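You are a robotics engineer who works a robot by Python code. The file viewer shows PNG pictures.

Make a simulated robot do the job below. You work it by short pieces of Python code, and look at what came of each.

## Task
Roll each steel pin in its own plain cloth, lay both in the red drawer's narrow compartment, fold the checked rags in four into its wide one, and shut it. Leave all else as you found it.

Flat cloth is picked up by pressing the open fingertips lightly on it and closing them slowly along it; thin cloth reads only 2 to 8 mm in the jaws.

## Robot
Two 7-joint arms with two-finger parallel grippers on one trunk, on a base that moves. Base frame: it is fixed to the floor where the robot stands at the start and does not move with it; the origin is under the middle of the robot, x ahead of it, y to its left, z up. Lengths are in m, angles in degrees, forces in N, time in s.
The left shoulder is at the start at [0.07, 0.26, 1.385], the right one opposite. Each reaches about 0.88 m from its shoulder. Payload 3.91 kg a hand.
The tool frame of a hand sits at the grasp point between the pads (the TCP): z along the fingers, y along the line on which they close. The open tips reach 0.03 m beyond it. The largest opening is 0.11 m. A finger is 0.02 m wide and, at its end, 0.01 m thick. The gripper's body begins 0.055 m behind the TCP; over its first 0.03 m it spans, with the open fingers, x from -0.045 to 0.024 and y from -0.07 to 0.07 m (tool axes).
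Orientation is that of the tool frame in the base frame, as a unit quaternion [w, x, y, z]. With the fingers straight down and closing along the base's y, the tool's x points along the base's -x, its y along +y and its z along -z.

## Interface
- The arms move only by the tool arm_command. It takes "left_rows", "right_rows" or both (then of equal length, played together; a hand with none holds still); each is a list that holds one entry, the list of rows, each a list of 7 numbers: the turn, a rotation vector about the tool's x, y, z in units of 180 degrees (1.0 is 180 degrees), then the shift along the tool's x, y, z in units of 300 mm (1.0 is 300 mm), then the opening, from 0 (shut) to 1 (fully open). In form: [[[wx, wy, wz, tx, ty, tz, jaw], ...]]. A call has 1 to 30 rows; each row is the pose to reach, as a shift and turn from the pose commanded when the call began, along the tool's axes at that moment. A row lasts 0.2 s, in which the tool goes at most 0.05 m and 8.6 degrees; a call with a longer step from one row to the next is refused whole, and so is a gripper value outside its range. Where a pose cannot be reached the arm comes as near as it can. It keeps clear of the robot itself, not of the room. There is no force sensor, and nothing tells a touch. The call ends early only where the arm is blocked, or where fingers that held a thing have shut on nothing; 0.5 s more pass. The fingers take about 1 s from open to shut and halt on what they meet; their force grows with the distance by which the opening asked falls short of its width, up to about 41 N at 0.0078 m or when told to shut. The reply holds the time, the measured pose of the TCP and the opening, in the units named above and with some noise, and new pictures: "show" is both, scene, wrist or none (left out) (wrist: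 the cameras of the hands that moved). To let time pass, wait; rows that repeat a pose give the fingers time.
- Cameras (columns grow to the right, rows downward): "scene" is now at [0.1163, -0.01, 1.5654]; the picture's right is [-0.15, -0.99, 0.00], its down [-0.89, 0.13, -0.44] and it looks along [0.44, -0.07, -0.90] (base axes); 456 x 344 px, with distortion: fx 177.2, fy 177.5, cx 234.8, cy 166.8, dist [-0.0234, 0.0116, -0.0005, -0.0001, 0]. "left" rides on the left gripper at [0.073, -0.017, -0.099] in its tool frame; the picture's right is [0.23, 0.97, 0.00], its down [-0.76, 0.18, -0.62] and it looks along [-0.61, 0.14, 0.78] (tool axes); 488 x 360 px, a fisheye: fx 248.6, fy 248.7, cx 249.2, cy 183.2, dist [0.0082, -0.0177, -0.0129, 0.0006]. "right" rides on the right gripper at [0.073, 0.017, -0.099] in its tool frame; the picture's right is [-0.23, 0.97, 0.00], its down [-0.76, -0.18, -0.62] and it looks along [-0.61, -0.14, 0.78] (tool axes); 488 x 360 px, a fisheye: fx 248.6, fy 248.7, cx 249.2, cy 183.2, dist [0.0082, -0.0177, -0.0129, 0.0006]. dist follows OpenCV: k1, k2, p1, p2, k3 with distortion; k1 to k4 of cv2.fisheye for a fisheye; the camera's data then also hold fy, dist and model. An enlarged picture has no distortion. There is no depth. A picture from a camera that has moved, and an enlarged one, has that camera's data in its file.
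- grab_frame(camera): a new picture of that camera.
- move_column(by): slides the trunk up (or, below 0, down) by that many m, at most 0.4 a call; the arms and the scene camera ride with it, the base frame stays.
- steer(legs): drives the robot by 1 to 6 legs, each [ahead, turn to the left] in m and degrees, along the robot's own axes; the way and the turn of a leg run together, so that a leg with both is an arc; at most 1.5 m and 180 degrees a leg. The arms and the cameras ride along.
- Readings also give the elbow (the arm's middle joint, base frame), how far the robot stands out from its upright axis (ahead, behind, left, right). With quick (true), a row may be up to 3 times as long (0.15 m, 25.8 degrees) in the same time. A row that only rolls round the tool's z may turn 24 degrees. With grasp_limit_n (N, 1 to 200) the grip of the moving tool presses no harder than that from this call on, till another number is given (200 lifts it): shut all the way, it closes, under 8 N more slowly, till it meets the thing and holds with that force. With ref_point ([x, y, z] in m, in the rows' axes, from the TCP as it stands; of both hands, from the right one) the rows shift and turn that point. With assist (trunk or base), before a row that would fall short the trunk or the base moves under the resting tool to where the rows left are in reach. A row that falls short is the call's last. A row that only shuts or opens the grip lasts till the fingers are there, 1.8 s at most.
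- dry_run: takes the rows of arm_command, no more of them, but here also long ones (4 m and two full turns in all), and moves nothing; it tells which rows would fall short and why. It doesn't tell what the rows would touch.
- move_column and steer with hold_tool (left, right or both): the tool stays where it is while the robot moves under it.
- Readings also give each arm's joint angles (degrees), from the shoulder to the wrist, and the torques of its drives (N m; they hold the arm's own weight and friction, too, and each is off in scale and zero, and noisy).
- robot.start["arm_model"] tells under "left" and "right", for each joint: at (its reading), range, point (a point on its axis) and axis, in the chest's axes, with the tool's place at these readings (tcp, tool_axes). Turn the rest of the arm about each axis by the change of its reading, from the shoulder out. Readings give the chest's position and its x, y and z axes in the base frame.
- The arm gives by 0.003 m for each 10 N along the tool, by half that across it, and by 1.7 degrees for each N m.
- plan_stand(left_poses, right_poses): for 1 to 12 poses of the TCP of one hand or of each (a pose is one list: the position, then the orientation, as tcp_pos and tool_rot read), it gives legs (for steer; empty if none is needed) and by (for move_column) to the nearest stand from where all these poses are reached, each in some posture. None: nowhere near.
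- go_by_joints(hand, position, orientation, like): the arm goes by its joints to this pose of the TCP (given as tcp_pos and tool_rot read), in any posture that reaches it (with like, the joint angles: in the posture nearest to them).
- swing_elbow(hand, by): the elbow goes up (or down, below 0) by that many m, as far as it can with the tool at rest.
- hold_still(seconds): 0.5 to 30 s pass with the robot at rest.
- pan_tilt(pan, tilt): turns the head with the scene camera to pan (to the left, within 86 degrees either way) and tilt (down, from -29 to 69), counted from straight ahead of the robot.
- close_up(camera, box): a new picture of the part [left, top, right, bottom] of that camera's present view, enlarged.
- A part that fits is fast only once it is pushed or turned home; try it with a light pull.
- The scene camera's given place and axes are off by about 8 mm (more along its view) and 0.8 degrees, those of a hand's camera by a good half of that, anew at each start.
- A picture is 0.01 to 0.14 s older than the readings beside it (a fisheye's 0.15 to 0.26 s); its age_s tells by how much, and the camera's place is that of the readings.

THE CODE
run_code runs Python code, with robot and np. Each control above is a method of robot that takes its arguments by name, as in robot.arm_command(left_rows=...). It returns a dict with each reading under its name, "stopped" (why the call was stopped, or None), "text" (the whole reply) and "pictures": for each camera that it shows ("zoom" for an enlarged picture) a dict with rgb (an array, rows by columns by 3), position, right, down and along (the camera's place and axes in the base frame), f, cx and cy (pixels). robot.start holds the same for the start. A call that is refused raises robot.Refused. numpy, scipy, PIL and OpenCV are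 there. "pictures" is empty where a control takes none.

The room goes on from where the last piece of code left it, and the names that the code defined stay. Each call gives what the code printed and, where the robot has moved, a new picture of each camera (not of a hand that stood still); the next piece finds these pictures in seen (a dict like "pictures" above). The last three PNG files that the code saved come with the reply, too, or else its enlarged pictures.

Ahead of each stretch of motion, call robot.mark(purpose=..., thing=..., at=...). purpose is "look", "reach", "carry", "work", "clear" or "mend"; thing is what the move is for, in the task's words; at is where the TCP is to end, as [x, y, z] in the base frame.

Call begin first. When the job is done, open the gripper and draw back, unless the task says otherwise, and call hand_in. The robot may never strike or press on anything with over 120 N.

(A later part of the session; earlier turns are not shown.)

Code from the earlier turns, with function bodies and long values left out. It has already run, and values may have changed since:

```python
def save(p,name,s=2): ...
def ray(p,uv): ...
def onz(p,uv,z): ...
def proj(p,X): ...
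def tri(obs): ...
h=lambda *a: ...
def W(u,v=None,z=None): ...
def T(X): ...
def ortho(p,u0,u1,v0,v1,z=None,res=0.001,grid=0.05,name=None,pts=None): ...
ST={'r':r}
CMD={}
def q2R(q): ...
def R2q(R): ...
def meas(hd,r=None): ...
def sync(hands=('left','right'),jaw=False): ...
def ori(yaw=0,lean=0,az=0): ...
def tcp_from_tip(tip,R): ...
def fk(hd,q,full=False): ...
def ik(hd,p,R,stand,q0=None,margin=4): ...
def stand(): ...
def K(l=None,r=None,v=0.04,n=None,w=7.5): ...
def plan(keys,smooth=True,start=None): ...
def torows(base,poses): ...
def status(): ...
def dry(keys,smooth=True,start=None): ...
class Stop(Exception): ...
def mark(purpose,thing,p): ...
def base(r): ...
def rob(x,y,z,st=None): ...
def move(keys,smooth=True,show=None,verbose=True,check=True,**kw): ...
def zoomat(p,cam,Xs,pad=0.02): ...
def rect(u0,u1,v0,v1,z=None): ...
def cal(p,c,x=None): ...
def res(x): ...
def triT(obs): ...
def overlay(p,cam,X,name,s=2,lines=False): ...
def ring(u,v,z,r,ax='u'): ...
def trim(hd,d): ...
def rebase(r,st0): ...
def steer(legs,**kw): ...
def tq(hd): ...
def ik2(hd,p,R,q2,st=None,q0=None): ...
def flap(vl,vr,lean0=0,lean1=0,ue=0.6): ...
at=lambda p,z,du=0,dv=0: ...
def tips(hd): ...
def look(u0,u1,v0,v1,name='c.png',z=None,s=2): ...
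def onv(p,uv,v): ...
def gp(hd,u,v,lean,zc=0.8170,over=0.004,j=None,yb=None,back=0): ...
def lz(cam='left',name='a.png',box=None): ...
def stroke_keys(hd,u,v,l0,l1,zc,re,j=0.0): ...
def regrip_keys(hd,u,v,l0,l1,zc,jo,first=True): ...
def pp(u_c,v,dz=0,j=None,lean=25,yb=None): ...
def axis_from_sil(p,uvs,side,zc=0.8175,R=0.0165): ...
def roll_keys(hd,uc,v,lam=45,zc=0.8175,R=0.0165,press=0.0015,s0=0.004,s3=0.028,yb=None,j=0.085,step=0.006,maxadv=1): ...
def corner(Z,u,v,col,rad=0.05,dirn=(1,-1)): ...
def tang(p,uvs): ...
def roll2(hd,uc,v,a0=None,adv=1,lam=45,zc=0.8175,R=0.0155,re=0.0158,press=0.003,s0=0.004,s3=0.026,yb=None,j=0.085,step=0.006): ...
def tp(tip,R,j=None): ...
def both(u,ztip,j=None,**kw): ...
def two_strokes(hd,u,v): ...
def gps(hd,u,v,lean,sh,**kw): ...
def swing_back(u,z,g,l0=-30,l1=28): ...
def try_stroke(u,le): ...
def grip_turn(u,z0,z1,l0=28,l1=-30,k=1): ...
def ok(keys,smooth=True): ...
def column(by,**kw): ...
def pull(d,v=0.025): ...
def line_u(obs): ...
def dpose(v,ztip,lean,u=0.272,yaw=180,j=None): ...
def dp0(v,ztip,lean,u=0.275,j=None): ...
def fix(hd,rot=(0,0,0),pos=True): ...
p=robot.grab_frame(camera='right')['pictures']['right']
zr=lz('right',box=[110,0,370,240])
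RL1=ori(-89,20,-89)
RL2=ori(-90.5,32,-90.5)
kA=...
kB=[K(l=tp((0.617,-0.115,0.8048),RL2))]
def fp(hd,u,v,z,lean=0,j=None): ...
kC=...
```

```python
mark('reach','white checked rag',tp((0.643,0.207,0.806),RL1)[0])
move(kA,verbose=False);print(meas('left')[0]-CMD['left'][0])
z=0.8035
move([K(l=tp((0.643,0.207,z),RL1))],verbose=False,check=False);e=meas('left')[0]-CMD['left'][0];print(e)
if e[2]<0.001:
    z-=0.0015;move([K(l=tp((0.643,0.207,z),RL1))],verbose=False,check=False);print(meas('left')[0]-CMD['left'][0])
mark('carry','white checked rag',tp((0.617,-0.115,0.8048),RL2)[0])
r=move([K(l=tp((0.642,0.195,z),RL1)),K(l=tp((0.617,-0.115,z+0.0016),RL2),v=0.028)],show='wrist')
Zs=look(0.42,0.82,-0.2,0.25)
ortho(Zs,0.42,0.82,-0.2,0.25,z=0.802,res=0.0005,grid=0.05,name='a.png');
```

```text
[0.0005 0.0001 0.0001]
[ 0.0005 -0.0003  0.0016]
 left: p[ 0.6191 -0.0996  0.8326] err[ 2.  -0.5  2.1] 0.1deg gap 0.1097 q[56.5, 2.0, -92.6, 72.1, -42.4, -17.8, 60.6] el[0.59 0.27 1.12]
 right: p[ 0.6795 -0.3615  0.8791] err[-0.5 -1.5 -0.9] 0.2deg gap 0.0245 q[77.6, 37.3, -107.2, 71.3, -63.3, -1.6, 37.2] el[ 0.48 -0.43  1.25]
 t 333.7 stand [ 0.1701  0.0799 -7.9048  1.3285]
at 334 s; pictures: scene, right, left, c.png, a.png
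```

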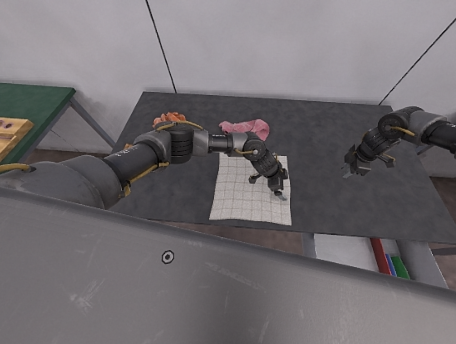

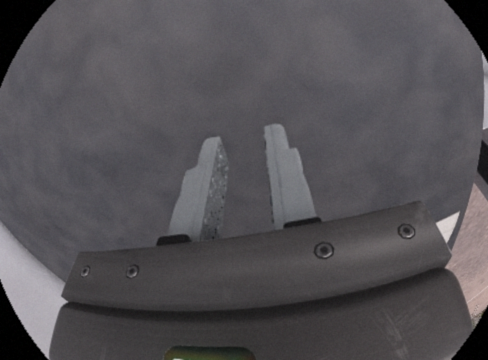

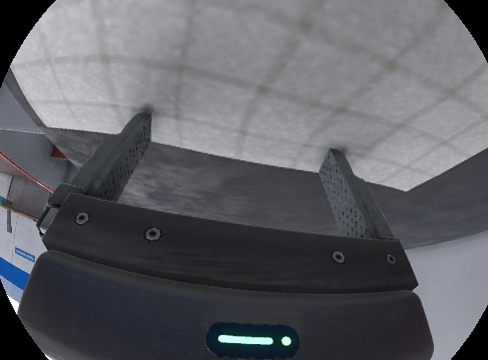

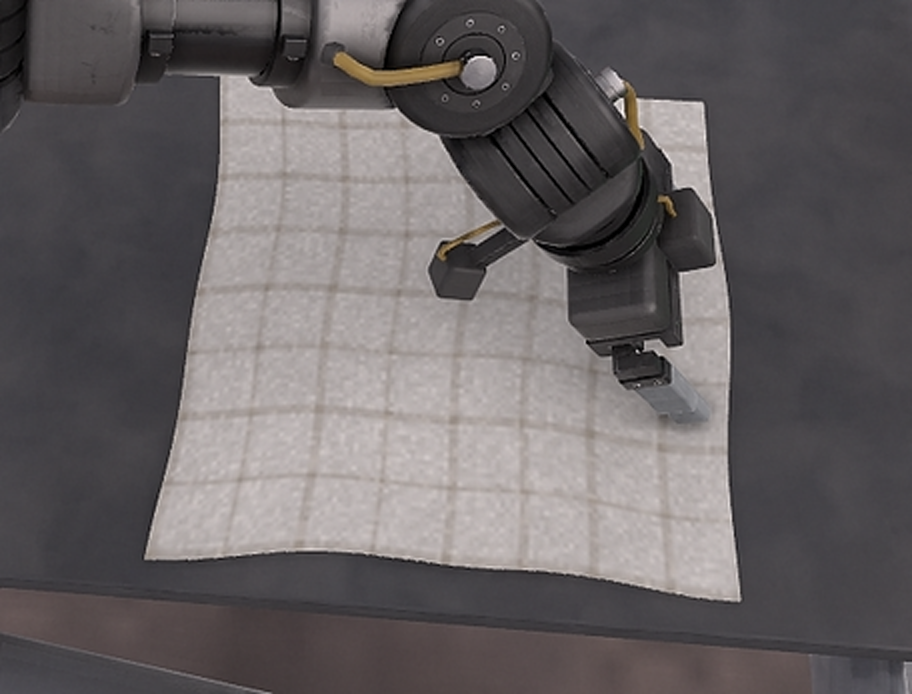

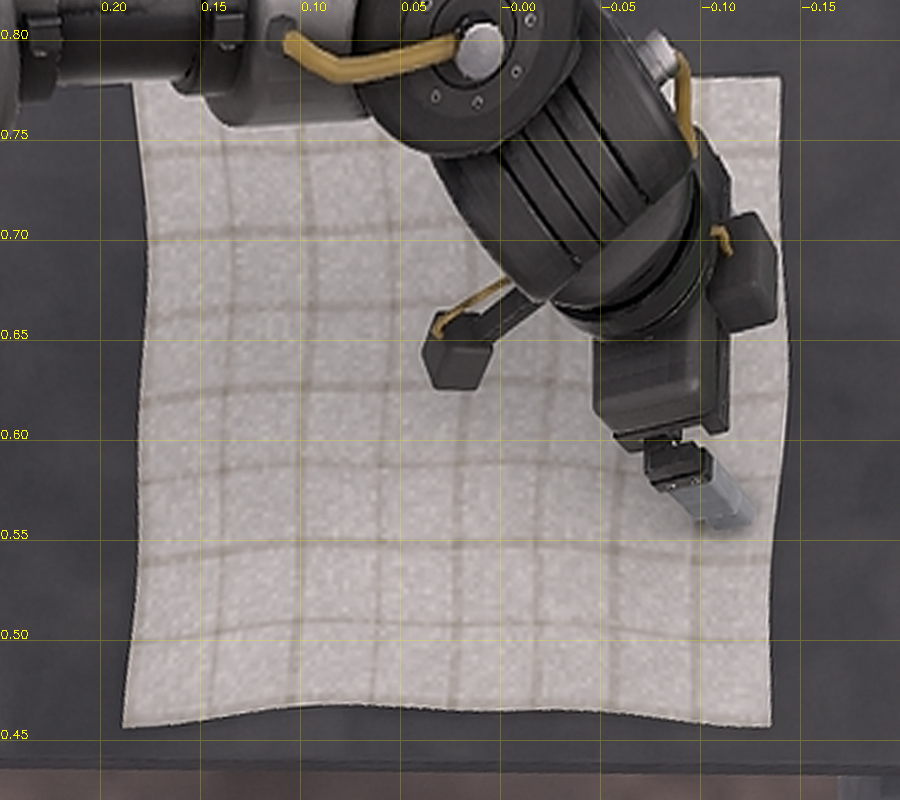

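```python
def arc(u0,u1,vl,vr,vl1=None,vr1=None,hgt=0.10,z1=0.812,lean0=0,lean1=0,n=9,z0=0.8015):
    vl1=vl if vl1 is None else vl1;vr1=vr if vr1 is None else vr1
    u0=np.array(u0)*np.ones(2);u1=np.array(u1)*np.ones(2);ks=[]
    for t in np.linspace(0,1,n+1)[1:]:
        f=0.5*(t+(1-np.cos(np.pi*t))/2);z=z0+(z1-z0)*t+hgt*np.sin(np.pi*t)**0.9 if t<1 else z1
        u=u0+(u1-u0)*f;le=lean0+(lean1-lean0)*t
        ks.append(K(l=fp('left',u[0],vl+(vl1-vl)*f,z,le),r=fp('right',u[1],vr+(vr1-vr)*f,z,le),v=0.048))
    return ks
kC=[K(l=tp((0.622,-0.10,0.83),RL2),v=0.015),K(l=fp('left',0.75,0.15,0.835,0,0.022),r=fp('right',0.75,-0.16,0.84,0,0.022)),K(l=fp('left',0.763,0.164,0.807),r=fp('right',0.763,-0.12,0.807),v=0.015)]
for l1 in (20,10,0):
    print(l1);dry(kC+arc(0.753,0.478,0.164,-0.12,0.168,-0.116,lean1=l1)+[K(l=fp('left',0.465,0.168,0.85,l1),r=fp('right',0.465,-0.116,0.85,l1))])
mark('reach','white checked rag',(0.763,0.164,0.83))
r=move(kC,show='wrist')
```

```text
20
dry 25 : left hand would fall short: row 25 (row 25: joint 3, 5, 7 at its end (1 is at the shoulder); short by 0.009 m and 0.0 degrees; the last pose is in reach with the trunk moved by 0.05 m; with assist the robot looks for a place from which the rows are in reach)
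10
dry 25 : every row is in reach
0
dry 25 : every row is in reach
 left: p[0.7637 0.1639 0.8366] err[ 0.7 -0.1 -0.4] 0.4deg gap 0.0223 q[70.3, 12.4, -100.7, 57.7, -67.3, -8.2, 53.6] el[0.63 0.33 1.2 ]
 right: p[ 0.7631 -0.1206  0.8362] err[ 0.1 -0.6 -0.8] 0.3deg gap 0.0214 q[72.4, -2.3, -112.3, 34.3, -63.4, 6.8, 34.0] el[ 0.56 -0.19  1.2 ]
 t 337.1 stand [ 0.1707  0.0807 -7.9048  1.3287]
at 337 s; pictures: scene, right, left
```

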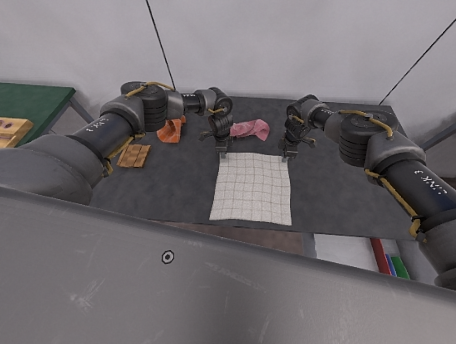

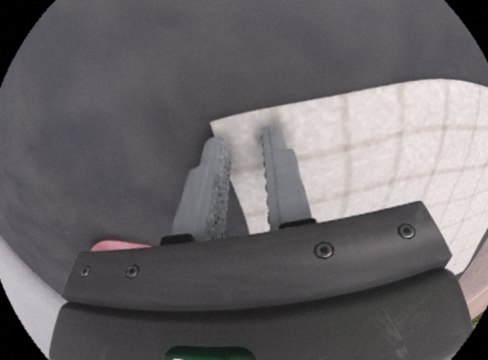

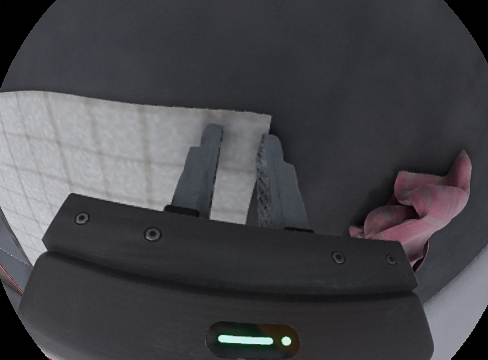

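```python
def hp(cam,uv,z=0.8015,p=None):
    p=cal(p or robot.grab_frame(camera=cam)['pictures'][cam],cam);return T(onz(p,uv,z))
cL=hp('left',[(271,115),(255,190)]);cR=hp('right',[(210,121),(235,190)]);print(cL,cR)
def press(targets,z=0.8015,over=0.0016):
    """targets: hand -> (u,v) of the tip; go down on the cloth until the arm gives a little"""
    e0={hd_:(meas(hd_)[0]-CMD[hd_][0])[2] for hd_ in targets}
    zs={hd_:z-over-e0[hd_] for hd_ in targets}
    mk=lambda dz:K(**{hd_[0]:tp((t[0],t[1],zs[hd_]+dz),CMD[hd_][1]) for hd_,t in targets.items()},v=0.01)
    move([mk(0.004),mk(0)],verbose=False,check=False)
    print('give',{hd_:round(float((meas(hd_)[0]-CMD[hd_][0])[2]-e0[hd_])*1000,1) for hd_ in targets})
def pinch(shifts,n=6):
    move([K(**{hd_[0]:(CMD[hd_][0]+np.array(s),None,0.0) for hd_,s in shifts.items()},n=n),K(**{hd_[0]:(None,) for hd_ in shifts},n=1)],smooth=False,check=False,verbose=False)
    print('gap',{hd_:ST['r'][hd_+'_finger_gap'] for hd_ in shifts})
uL=cL[0,0]-0.0185;uR=cR[0,0]-0.0185
mark('work','white checked rag',(0.478,0.168,0.84))
press({'left':(uL,cL[0,1]-0.019),'right':(uR,cR[0,1]+0.019)})
pinch({'left':(-0.009,0,0),'right':(-0.009,0,0)})
lz('left','a.png',[170,60,330,190]);lz('right','b.png',[150,60,310,190]);
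```

```text
[[0.776  0.1853 0.8015]
 [0.7803 0.1273 0.8015]] [[ 0.7815 -0.1393  0.8015]
 [ 0.7814 -0.0854  0.8015]]
give {'left': 2.2, 'right': 1.8}
gap {'left': 0.0, 'right': 0.0}
at 339 s; pictures: scene, right, left, a.png, b.png
```

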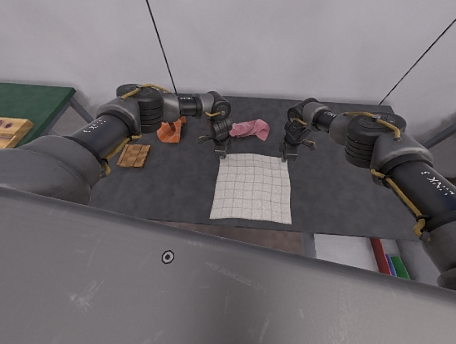

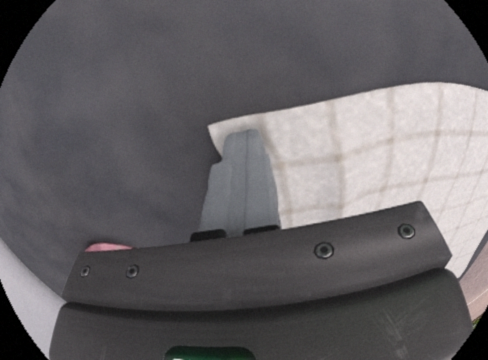

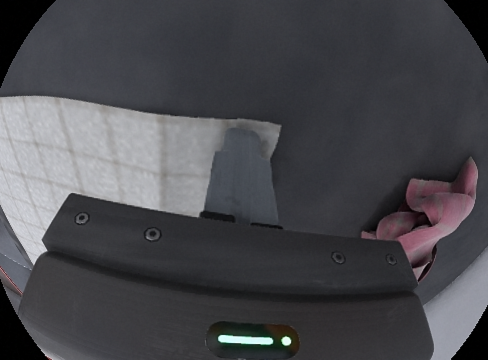

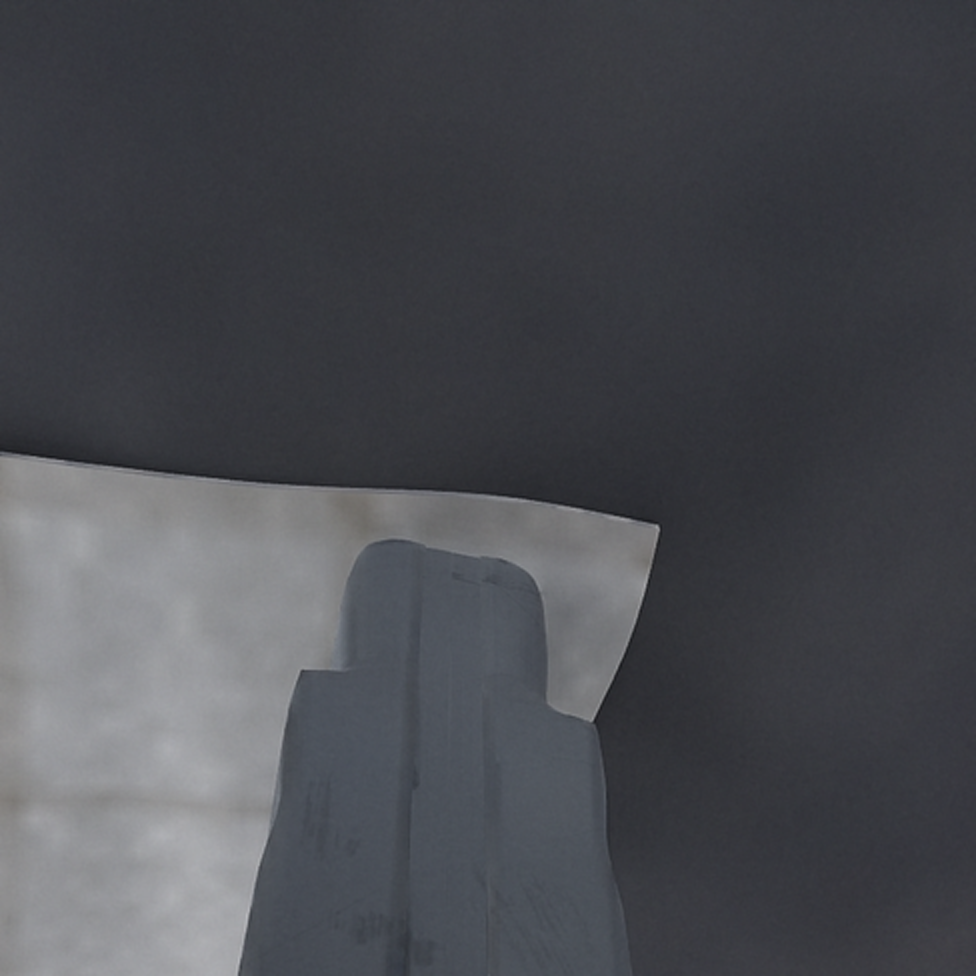

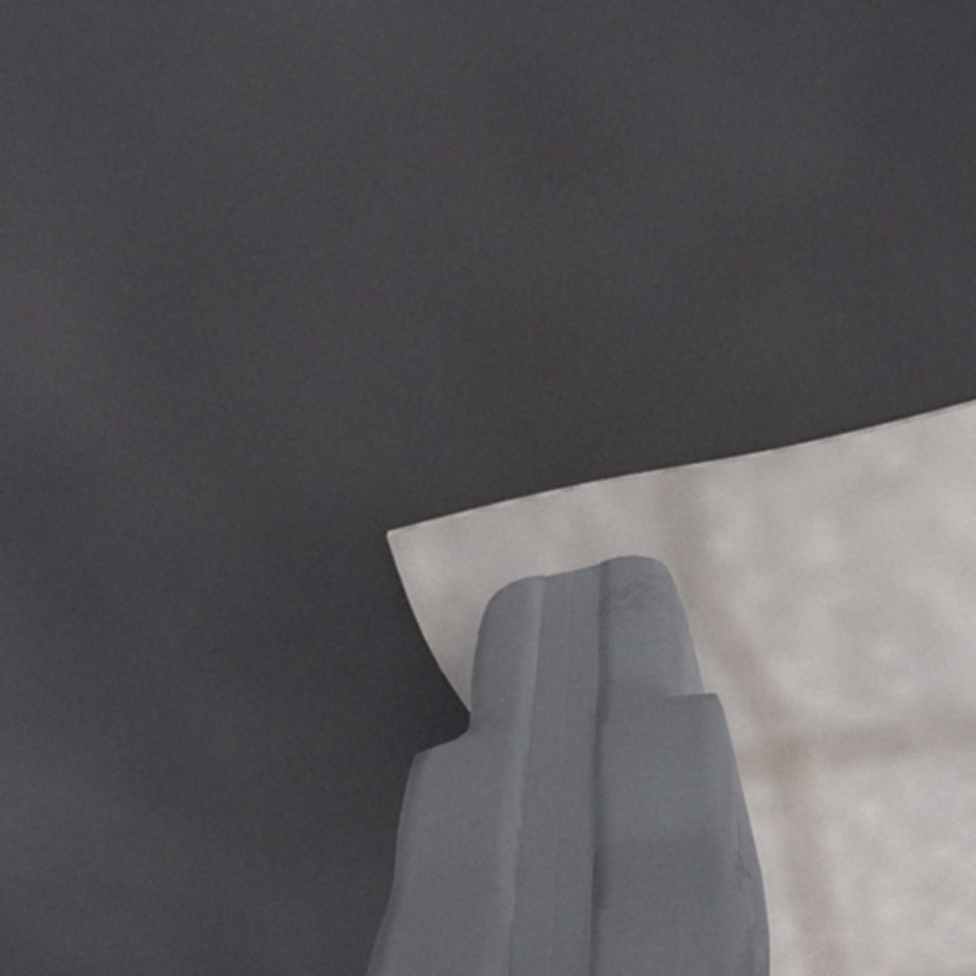

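```python
cL=hp('left',[(281,125)]);cR=hp('right',[(208,126)]);print(cL,cR)
mark('mend','white checked rag',(0.745,0.166,0.83))
GAP=0.042
uL=cL[0,0]-0.008-GAP/2;uR=cR[0,0]-0.008-GAP/2
move([K(l=(CMD['left'][0]+[0,0,0.007],),r=(CMD['right'][0]+[0,0,0.007],)),K(l=fp('left',uL,cL[0,1]-0.019,0.807,0,GAP),r=fp('right',uR,cR[0,1]+0.019,0.807,0,GAP),n=3)],verbose=False,check=False)
press({'left':(uL,cL[0,1]-0.019),'right':(uR,cR[0,1]+0.019)})
pinch({'left':(-0.018,0,0),'right':(-0.018,0,0)},n=9)
lz('left','a.png',[170,60,330,190]);lz('right','b.png',[150,60,310,190]);
```

```text
[[0.7691 0.1846 0.8015]] [[ 0.7742 -0.138   0.8015]]
give {'left': 2.2, 'right': 1.9}
gap {'left': 0.0015, 'right': 0.0025}
at 344 s; pictures: scene, right, left, a.png, b.png
```

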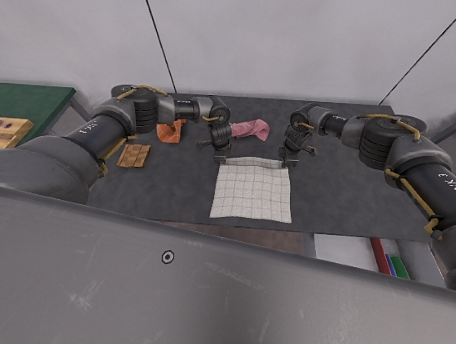

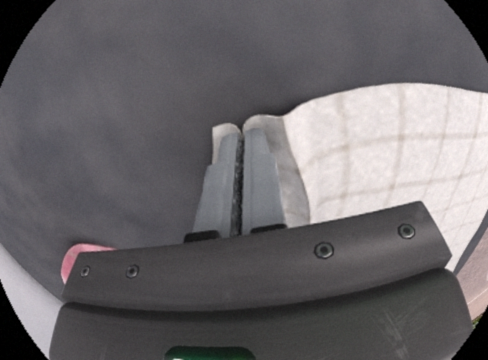

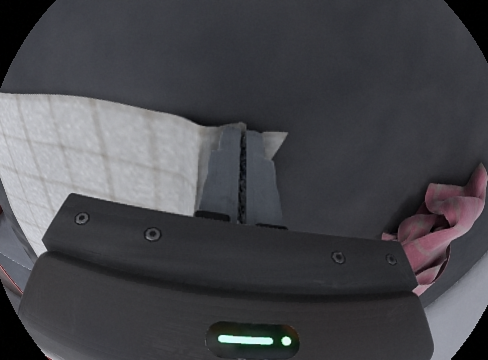

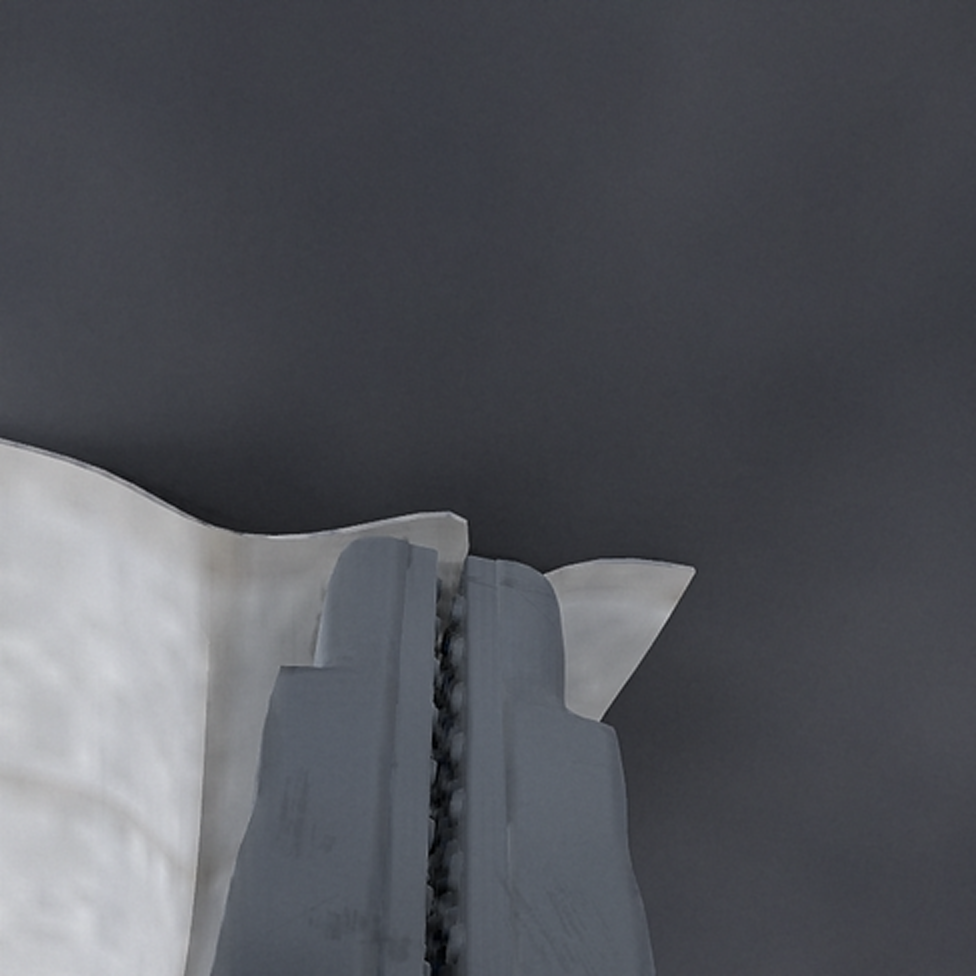

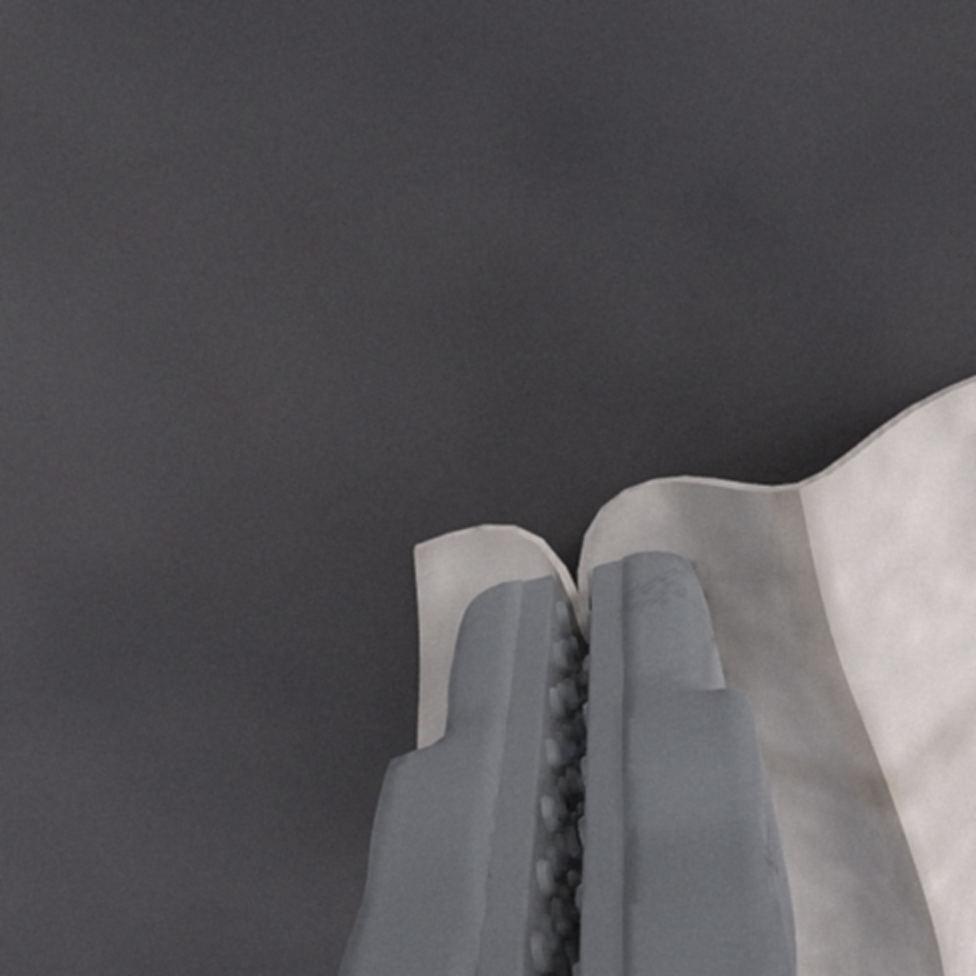

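```python
mark('work','white checked rag',(0.485,0.168,0.845))
pl,pr=CMD['left'][0],CMD['right'][0]
ks=arc((pl[0],pr[0]),(0.484,0.484),pl[1],pr[1],0.169,-0.116,hgt=0.10,z1=0.812,lean1=10,n=10)
r=move(ks[:2],show='wrist',verbose=False);print(ST['r']['left_finger_gap'],ST['r']['right_finger_gap'])
Zs=look(0.42,0.82,-0.2,0.25,name='b.png')
assert min(ST['r']['left_finger_gap'],ST['r']['right_finger_gap'])>0.001
r=move(ks[2:9],show='wrist')
Zs=look(0.42,0.7,-0.2,0.25)
```

```text
0.0015 0.0025
 left: p[0.4947 0.1682 0.8759] err[ 0.6 -0.6  0.6] 0.3deg gap 0.0015 q[76.9, 5.8, -126.7, 127.2, -72.6, -40.0, 130.6] el[0.64 0.29 1.23]
 right: p[ 0.4946 -0.1178  0.8743] err[ 0.2 -1.6 -1. ] 0.3deg gap 0.0025 q[75.9, 17.9, -120.6, 123.4, -67.9, -38.8, 95.7] el[ 0.54 -0.32  1.22]
 t 348.3 stand [ 0.1709  0.0811 -7.9048  1.3285]
at 349 s; pictures: scene, right, left, b.png, c.png
```

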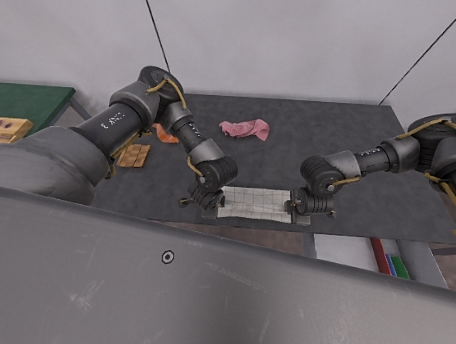

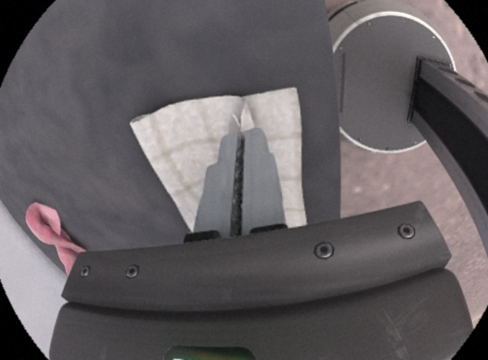

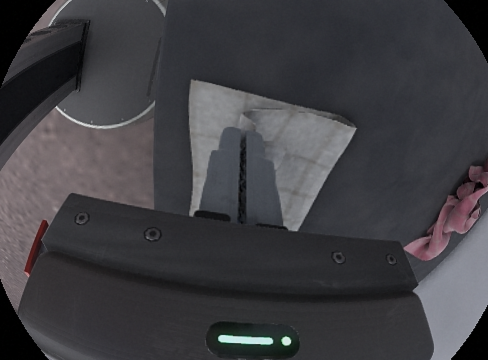

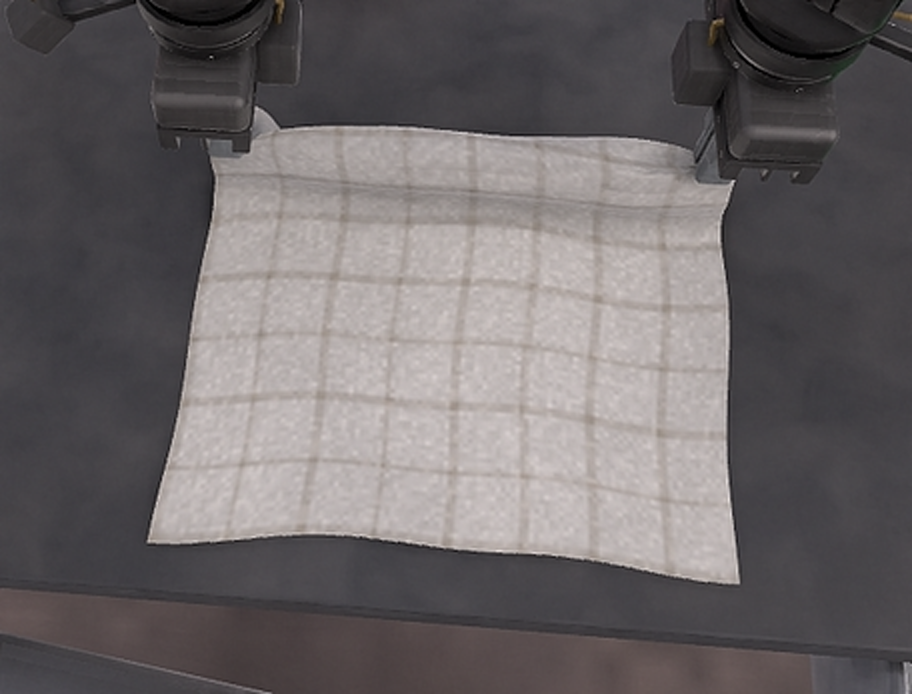

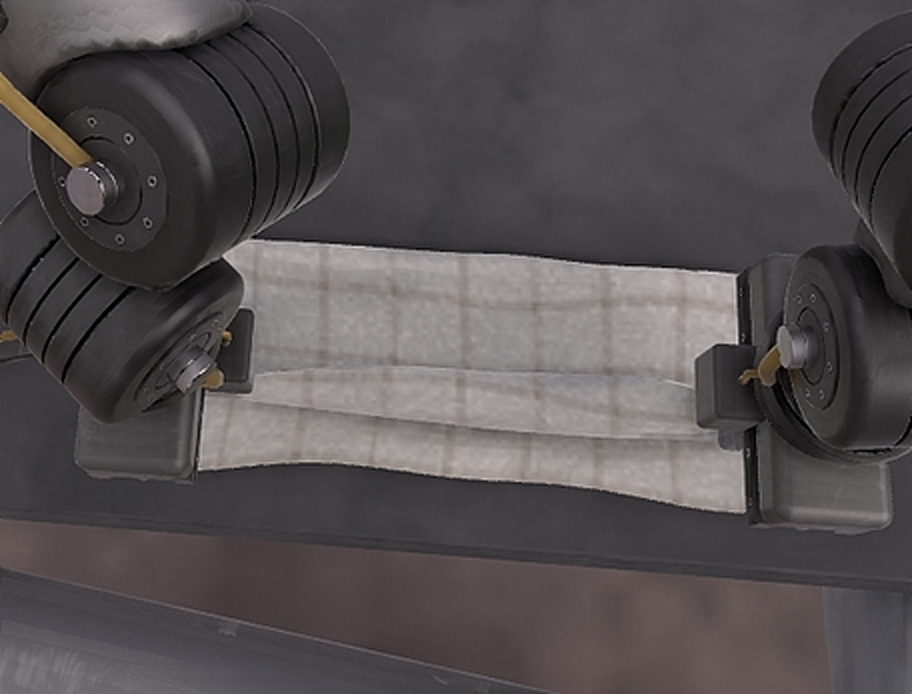

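```python
print(hp('left',[(190,79),(356,127)]),hp('right',[(297,87),(130,122)]))
r=move([K(l=fp('left',0.499,0.168,0.812,10),r=fp('right',0.499,-0.116,0.812,10),v=0.015),K(l=fp('left',0.480,0.168,0.815,10,0.045),r=fp('right',0.480,-0.116,0.815,10,0.045),n=5)],show='wrist',smooth=False)
lz('left','a.png',[150,40,350,200]);lz('right','b.png',[130,40,330,200]);Zs=look(0.42,0.7,-0.2,0.25)
```

```text
[[0.463  0.1914 0.8015]
 [0.6101 0.1762 0.8015]] [[ 0.467  -0.1345  0.8015]
 [ 0.6099 -0.1352  0.8015]]
 left: p[0.4758 0.1671 0.8451] err[ 1.  -0.9  0.6] 0.3deg gap 0.0453 q[71.5, 3.6, -129.0, 123.7, -73.6, -44.8, 131.9] el[0.63 0.28 1.19]
 right: p[ 0.4744 -0.1168  0.8439] err[-0.4 -0.8 -0.6] 0.3deg gap 0.0446 q[70.5, 17.3, -122.5, 121.7, -67.0, -45.6, 94.9] el[ 0.53 -0.32  1.19]
 t 350.6 stand [ 0.1706  0.081  -7.9048  1.3285]
at 351 s; pictures: scene, right, left, a.png, b.png, c.png
```

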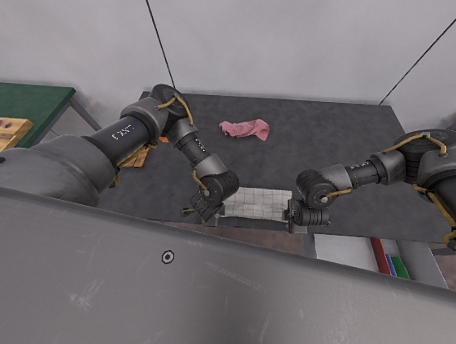

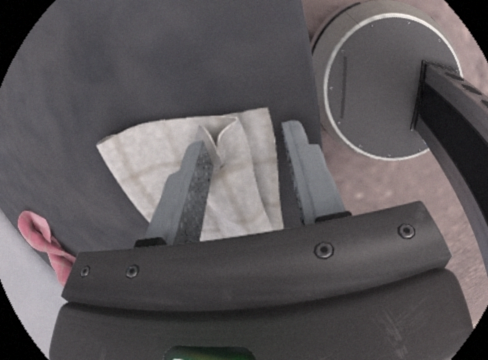

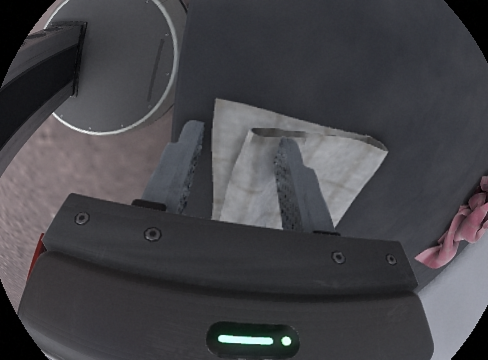

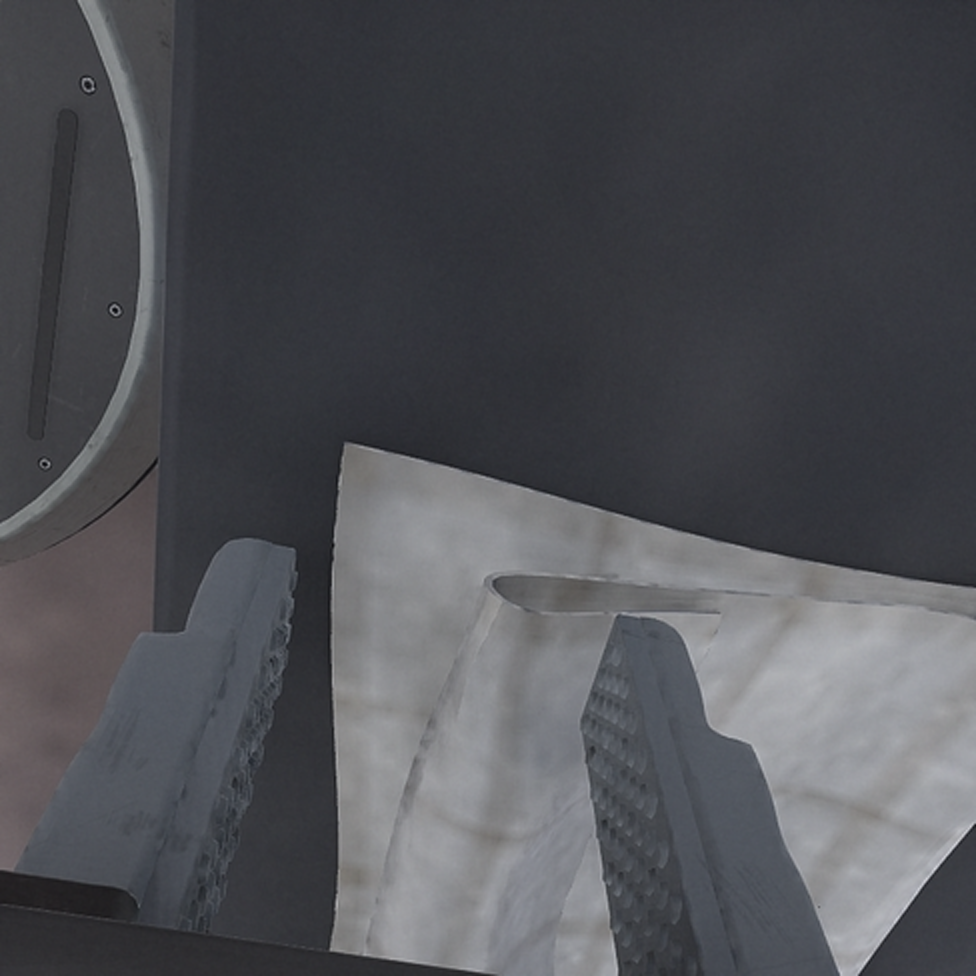

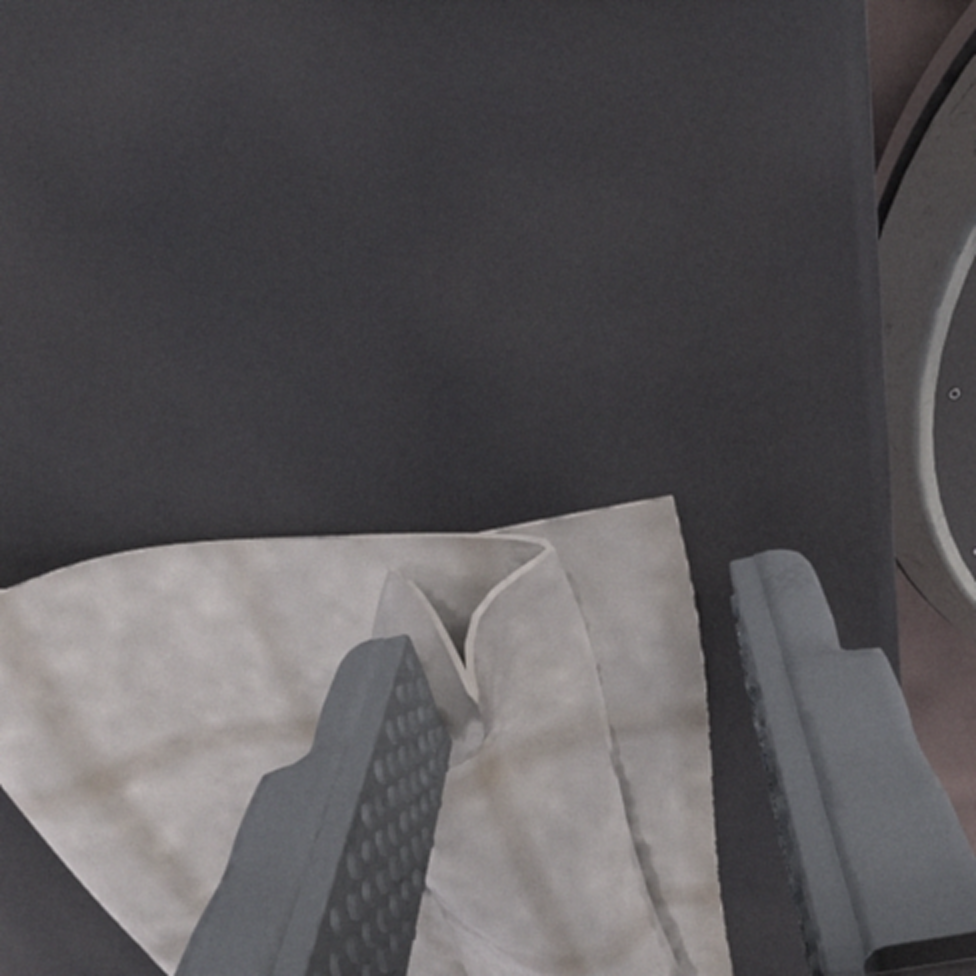

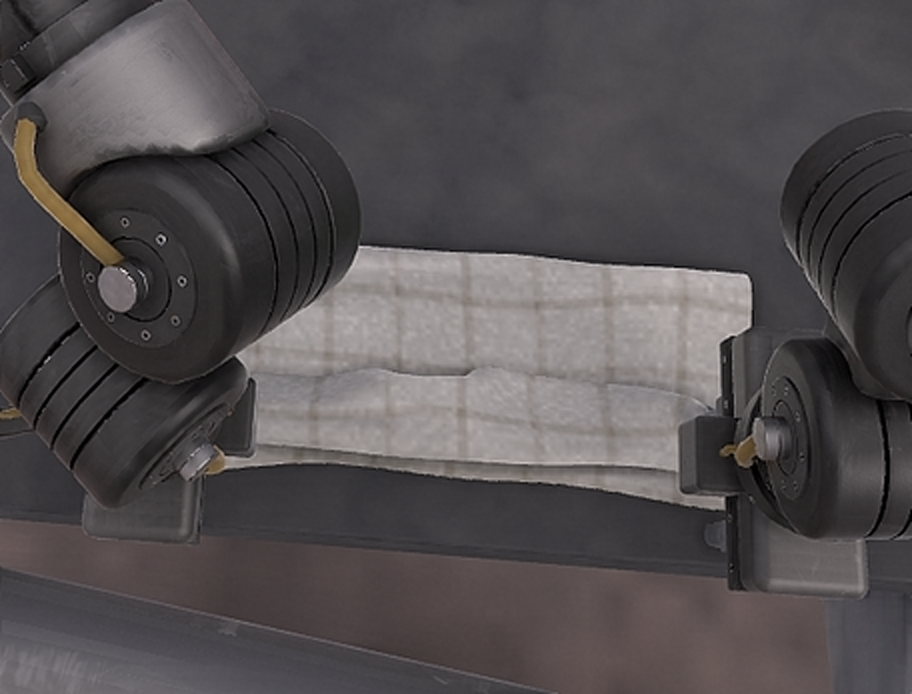

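```python
zl=lz('left',None,[150,40,350,200]);zr=lz('right',None,[130,40,330,200])
print(T(onz(zl,[h(487,582),h(430,720),h(720,612)],0.806)),T(onz(zr,[h(552,545),h(600,700),h(390,572)],0.806)))
mark('mend','white checked rag',(0.44,0.166,0.835))
def f2(ul,ur,z,j,lean=0,vl=0.164,vr=-0.114,**kw): return K(l=fp('left',ul,vl,z,lean,j),r=fp('right',ur,vr,z,lean,j),**kw)
J=0.075
ks=[f2(0.468+J/2,0.470+J/2,0.822,J,4),f2(0.470+J/2,0.472+J/2,0.8045,J,4,v=0.012),f2(0.497+J/2,0.499+J/2,0.8045,J,4,v=0.007)]
dry(ks+[f2(0.41,0.41,0.806,J,0)])
r=move(ks,smooth=False,show='wrist')
lz('left','a.png',[130,40,370,220]);lz('right','b.png',[110,40,350,220]);Zs=look(0.42,0.7,-0.2,0.25)
```

```text
[[0.4861 0.1737 0.806 ]
 [0.4823 0.1473 0.806 ]
 [0.5263 0.1735 0.806 ]] [[ 0.4839 -0.1308  0.806 ]
 [ 0.4832 -0.1035  0.806 ]
 [ 0.5102 -0.1305  0.806 ]]
dry 11 : every row is in reach
 left: p[0.5334 0.1638 0.8352] err[ 1.  -0.2  0.8] 0.2deg gap 0.0753 q[73.8, 12.9, -124.0, 113.1, -61.7, -32.6, 106.1] el[0.64 0.34 1.21]
 right: p[ 0.5332 -0.1153  0.8341] err[-1.2 -1.3 -0.3] 0.2deg gap 0.0756 q[72.7, 18.4, -118.6, 107.9, -61.0, -29.4, 78.7] el[ 0.53 -0.33  1.21]
 t 352.3 stand [ 0.1706  0.0813 -7.9048  1.3293]
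at 352 s; pictures: scene, right, left, a.png, b.png, c.png
```

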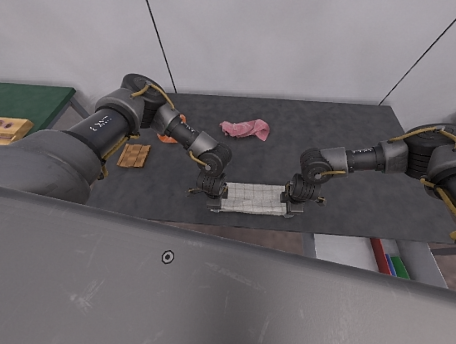

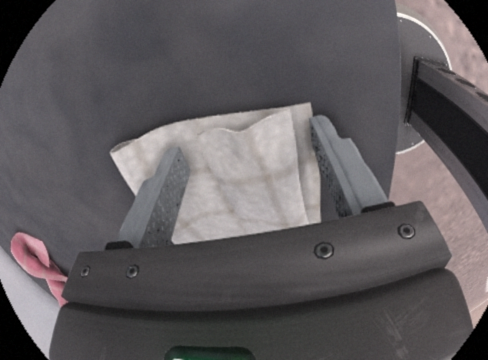

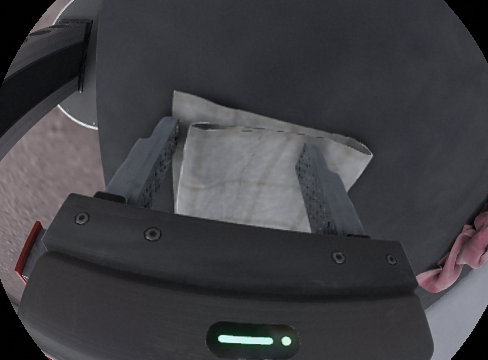

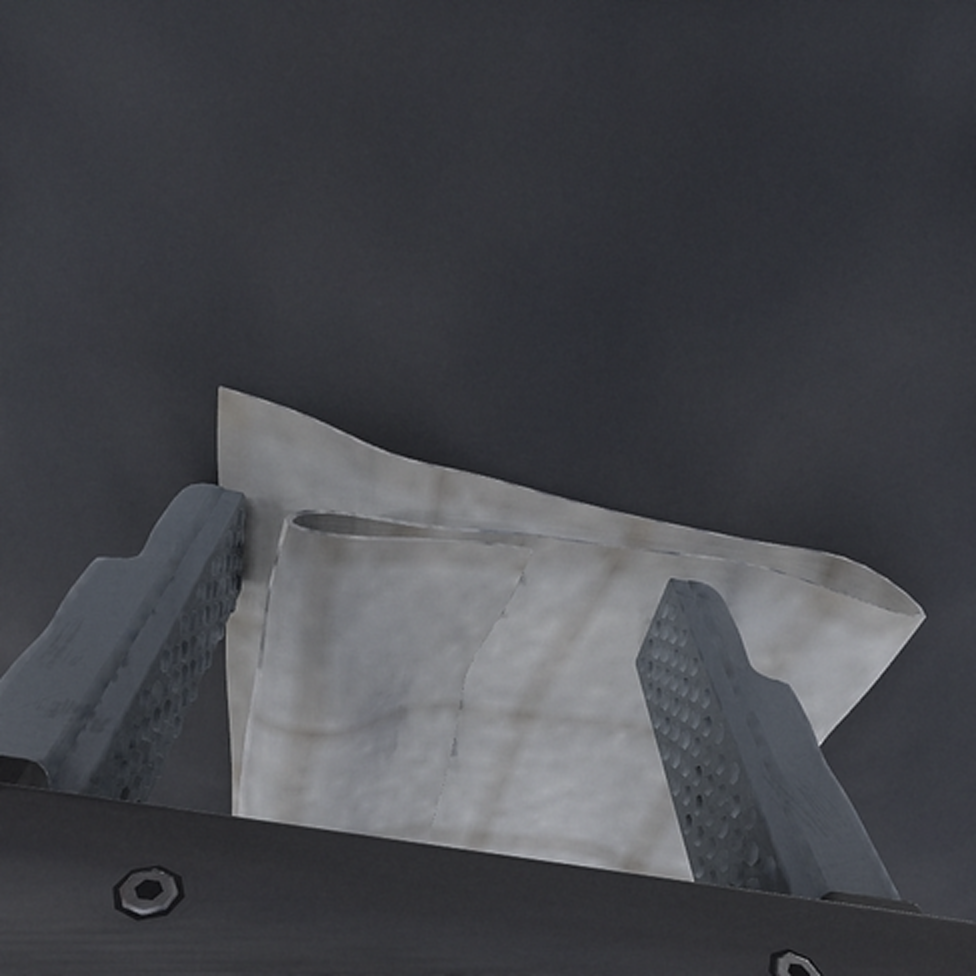

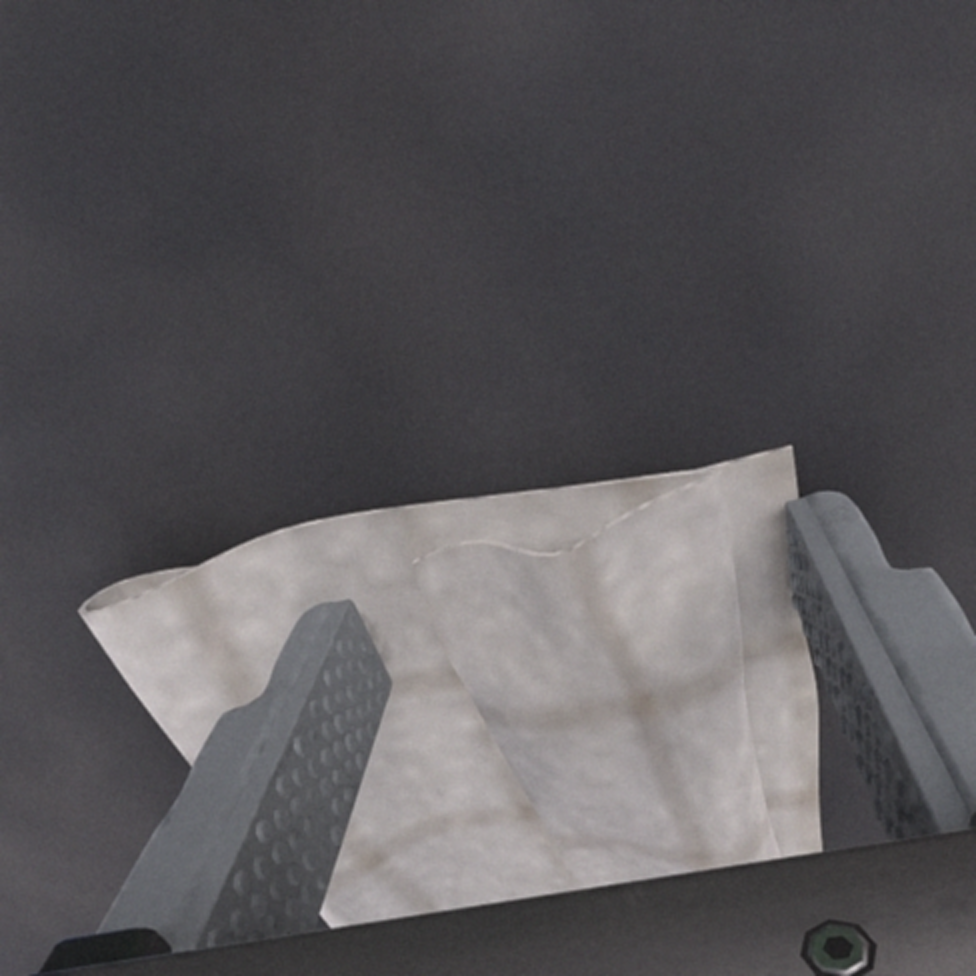

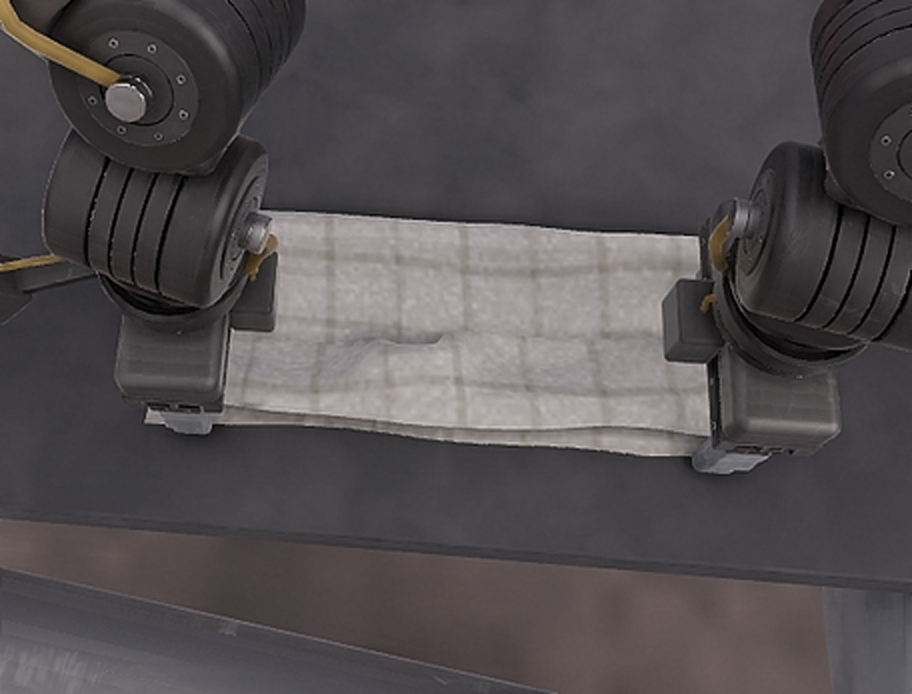

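```python
zl=lz('left',None,[130,40,370,220]);zr=lz('right',None,[110,40,350,220])
A=T(onz(zl,[h(219,387),h(224,600),h(287,520),h(270,620),h(532,548),h(490,620),h(925,612)],0.8035));B=T(onz(zr,[h(791,446),h(805,620),h(718,468),h(740,620),h(412,563),h(455,660),h(80,610)],0.8035));print(A,B)
```

```text
[[0.4912 0.1914 0.8035]
 [0.4929 0.1529 0.8035]
 [0.5029 0.1709 0.8035]
 [0.5013 0.1499 0.8035]
 [0.5465 0.1734 0.8035]
 [0.5424 0.157  0.8035]
 [0.6293 0.1738 0.8035]] [[ 0.4961 -0.1351  0.8035]
 [ 0.4961 -0.1022  0.8035]
 [ 0.5078 -0.1339  0.8035]
 [ 0.5076 -0.1045  0.8035]
 [ 0.5635 -0.1278  0.8035]
 [ 0.5629 -0.106   0.8035]
 [ 0.6316 -0.1313  0.8035]]
at 352 s; pictures: 552_zoom.png, 553_zoom.png
```

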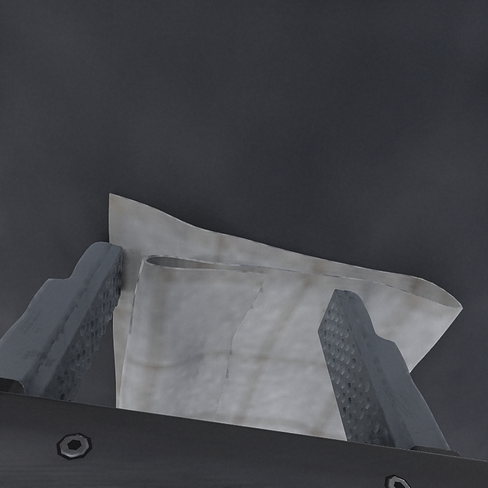

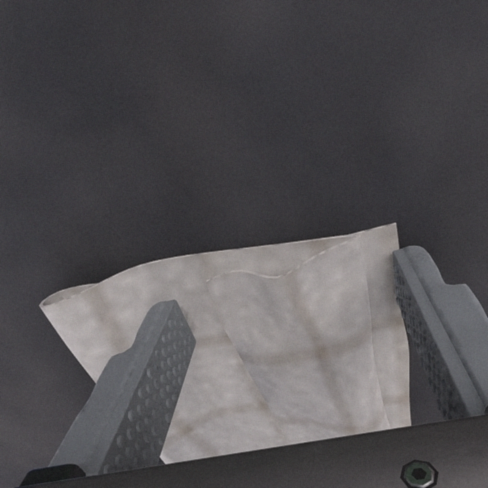

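```python
fix('left',pos=False);trim('left',(0.001,0,0.0005));trim('right',(-0.001,-0.001,-0.0003))
J=0.068
def f3(nl,nr,jl,jr,z,lean=0.7,vl=0.160,vr=-0.116,**kw): return K(l=fp('left',nl+jl/2,vl,z,lean,jl),r=fp('right',nr+jr/2,vr,z,lean,jr),**kw)
move([f3(0.4975,0.5,J,J,0.809,2),f3(0.4995,0.5045,J,J,0.807),f3(0.4995,0.5045,J,J,0.8005,v=0.004)],smooth=False)
r=move([f3(0.4995,0.5045,0.099,0.108,0.8005,n=7)],smooth=False,show='wrist',check=False)
zl=lz('left','a.png',[110,40,390,220]);zr=lz('right','b.png',[90,40,370,220]);Zs=look(0.42,0.7,-0.2,0.25)
```

```text
left: p[0.533  0.1596 0.8325] err[-0.2 -0.4  2. ] 0.2deg gap 0.0682 q[73.5, 13.6, -122.7, 110.8, -60.3, -28.1, 102.6] el[0.63 0.34 1.21]
 right: p[ 0.5389 -0.1163  0.8321] err[ 0.7 -0.3  1.6] 0.2deg gap 0.0676 q[72.9, 18.2, -117.8, 104.5, -61.2, -24.4, 76.2] el[ 0.54 -0.32  1.21]
 t 353.6 stand [ 0.1698  0.0813 -7.9048  1.3296]
 left: p[0.5475 0.159  0.8325] err[-1.1 -1.   2. ] 0.6deg gap 0.0989 q[74.0, 14.3, -122.1, 108.6, -59.7, -26.3, 100.1] el[0.64 0.35 1.21]
 right: p[ 0.5583 -0.1166  0.8321] err[ 0.2 -0.6  1.6] 0.3deg gap 0.1076 q[73.4, 17.7, -116.9, 100.7, -60.9, -21.7, 73.3] el[ 0.54 -0.32  1.21]
 t 355.5 stand [ 0.1694  0.0811 -7.9102  1.3293]
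at 356 s; pictures: scene, right, left, a.png, b.png, c.png
```

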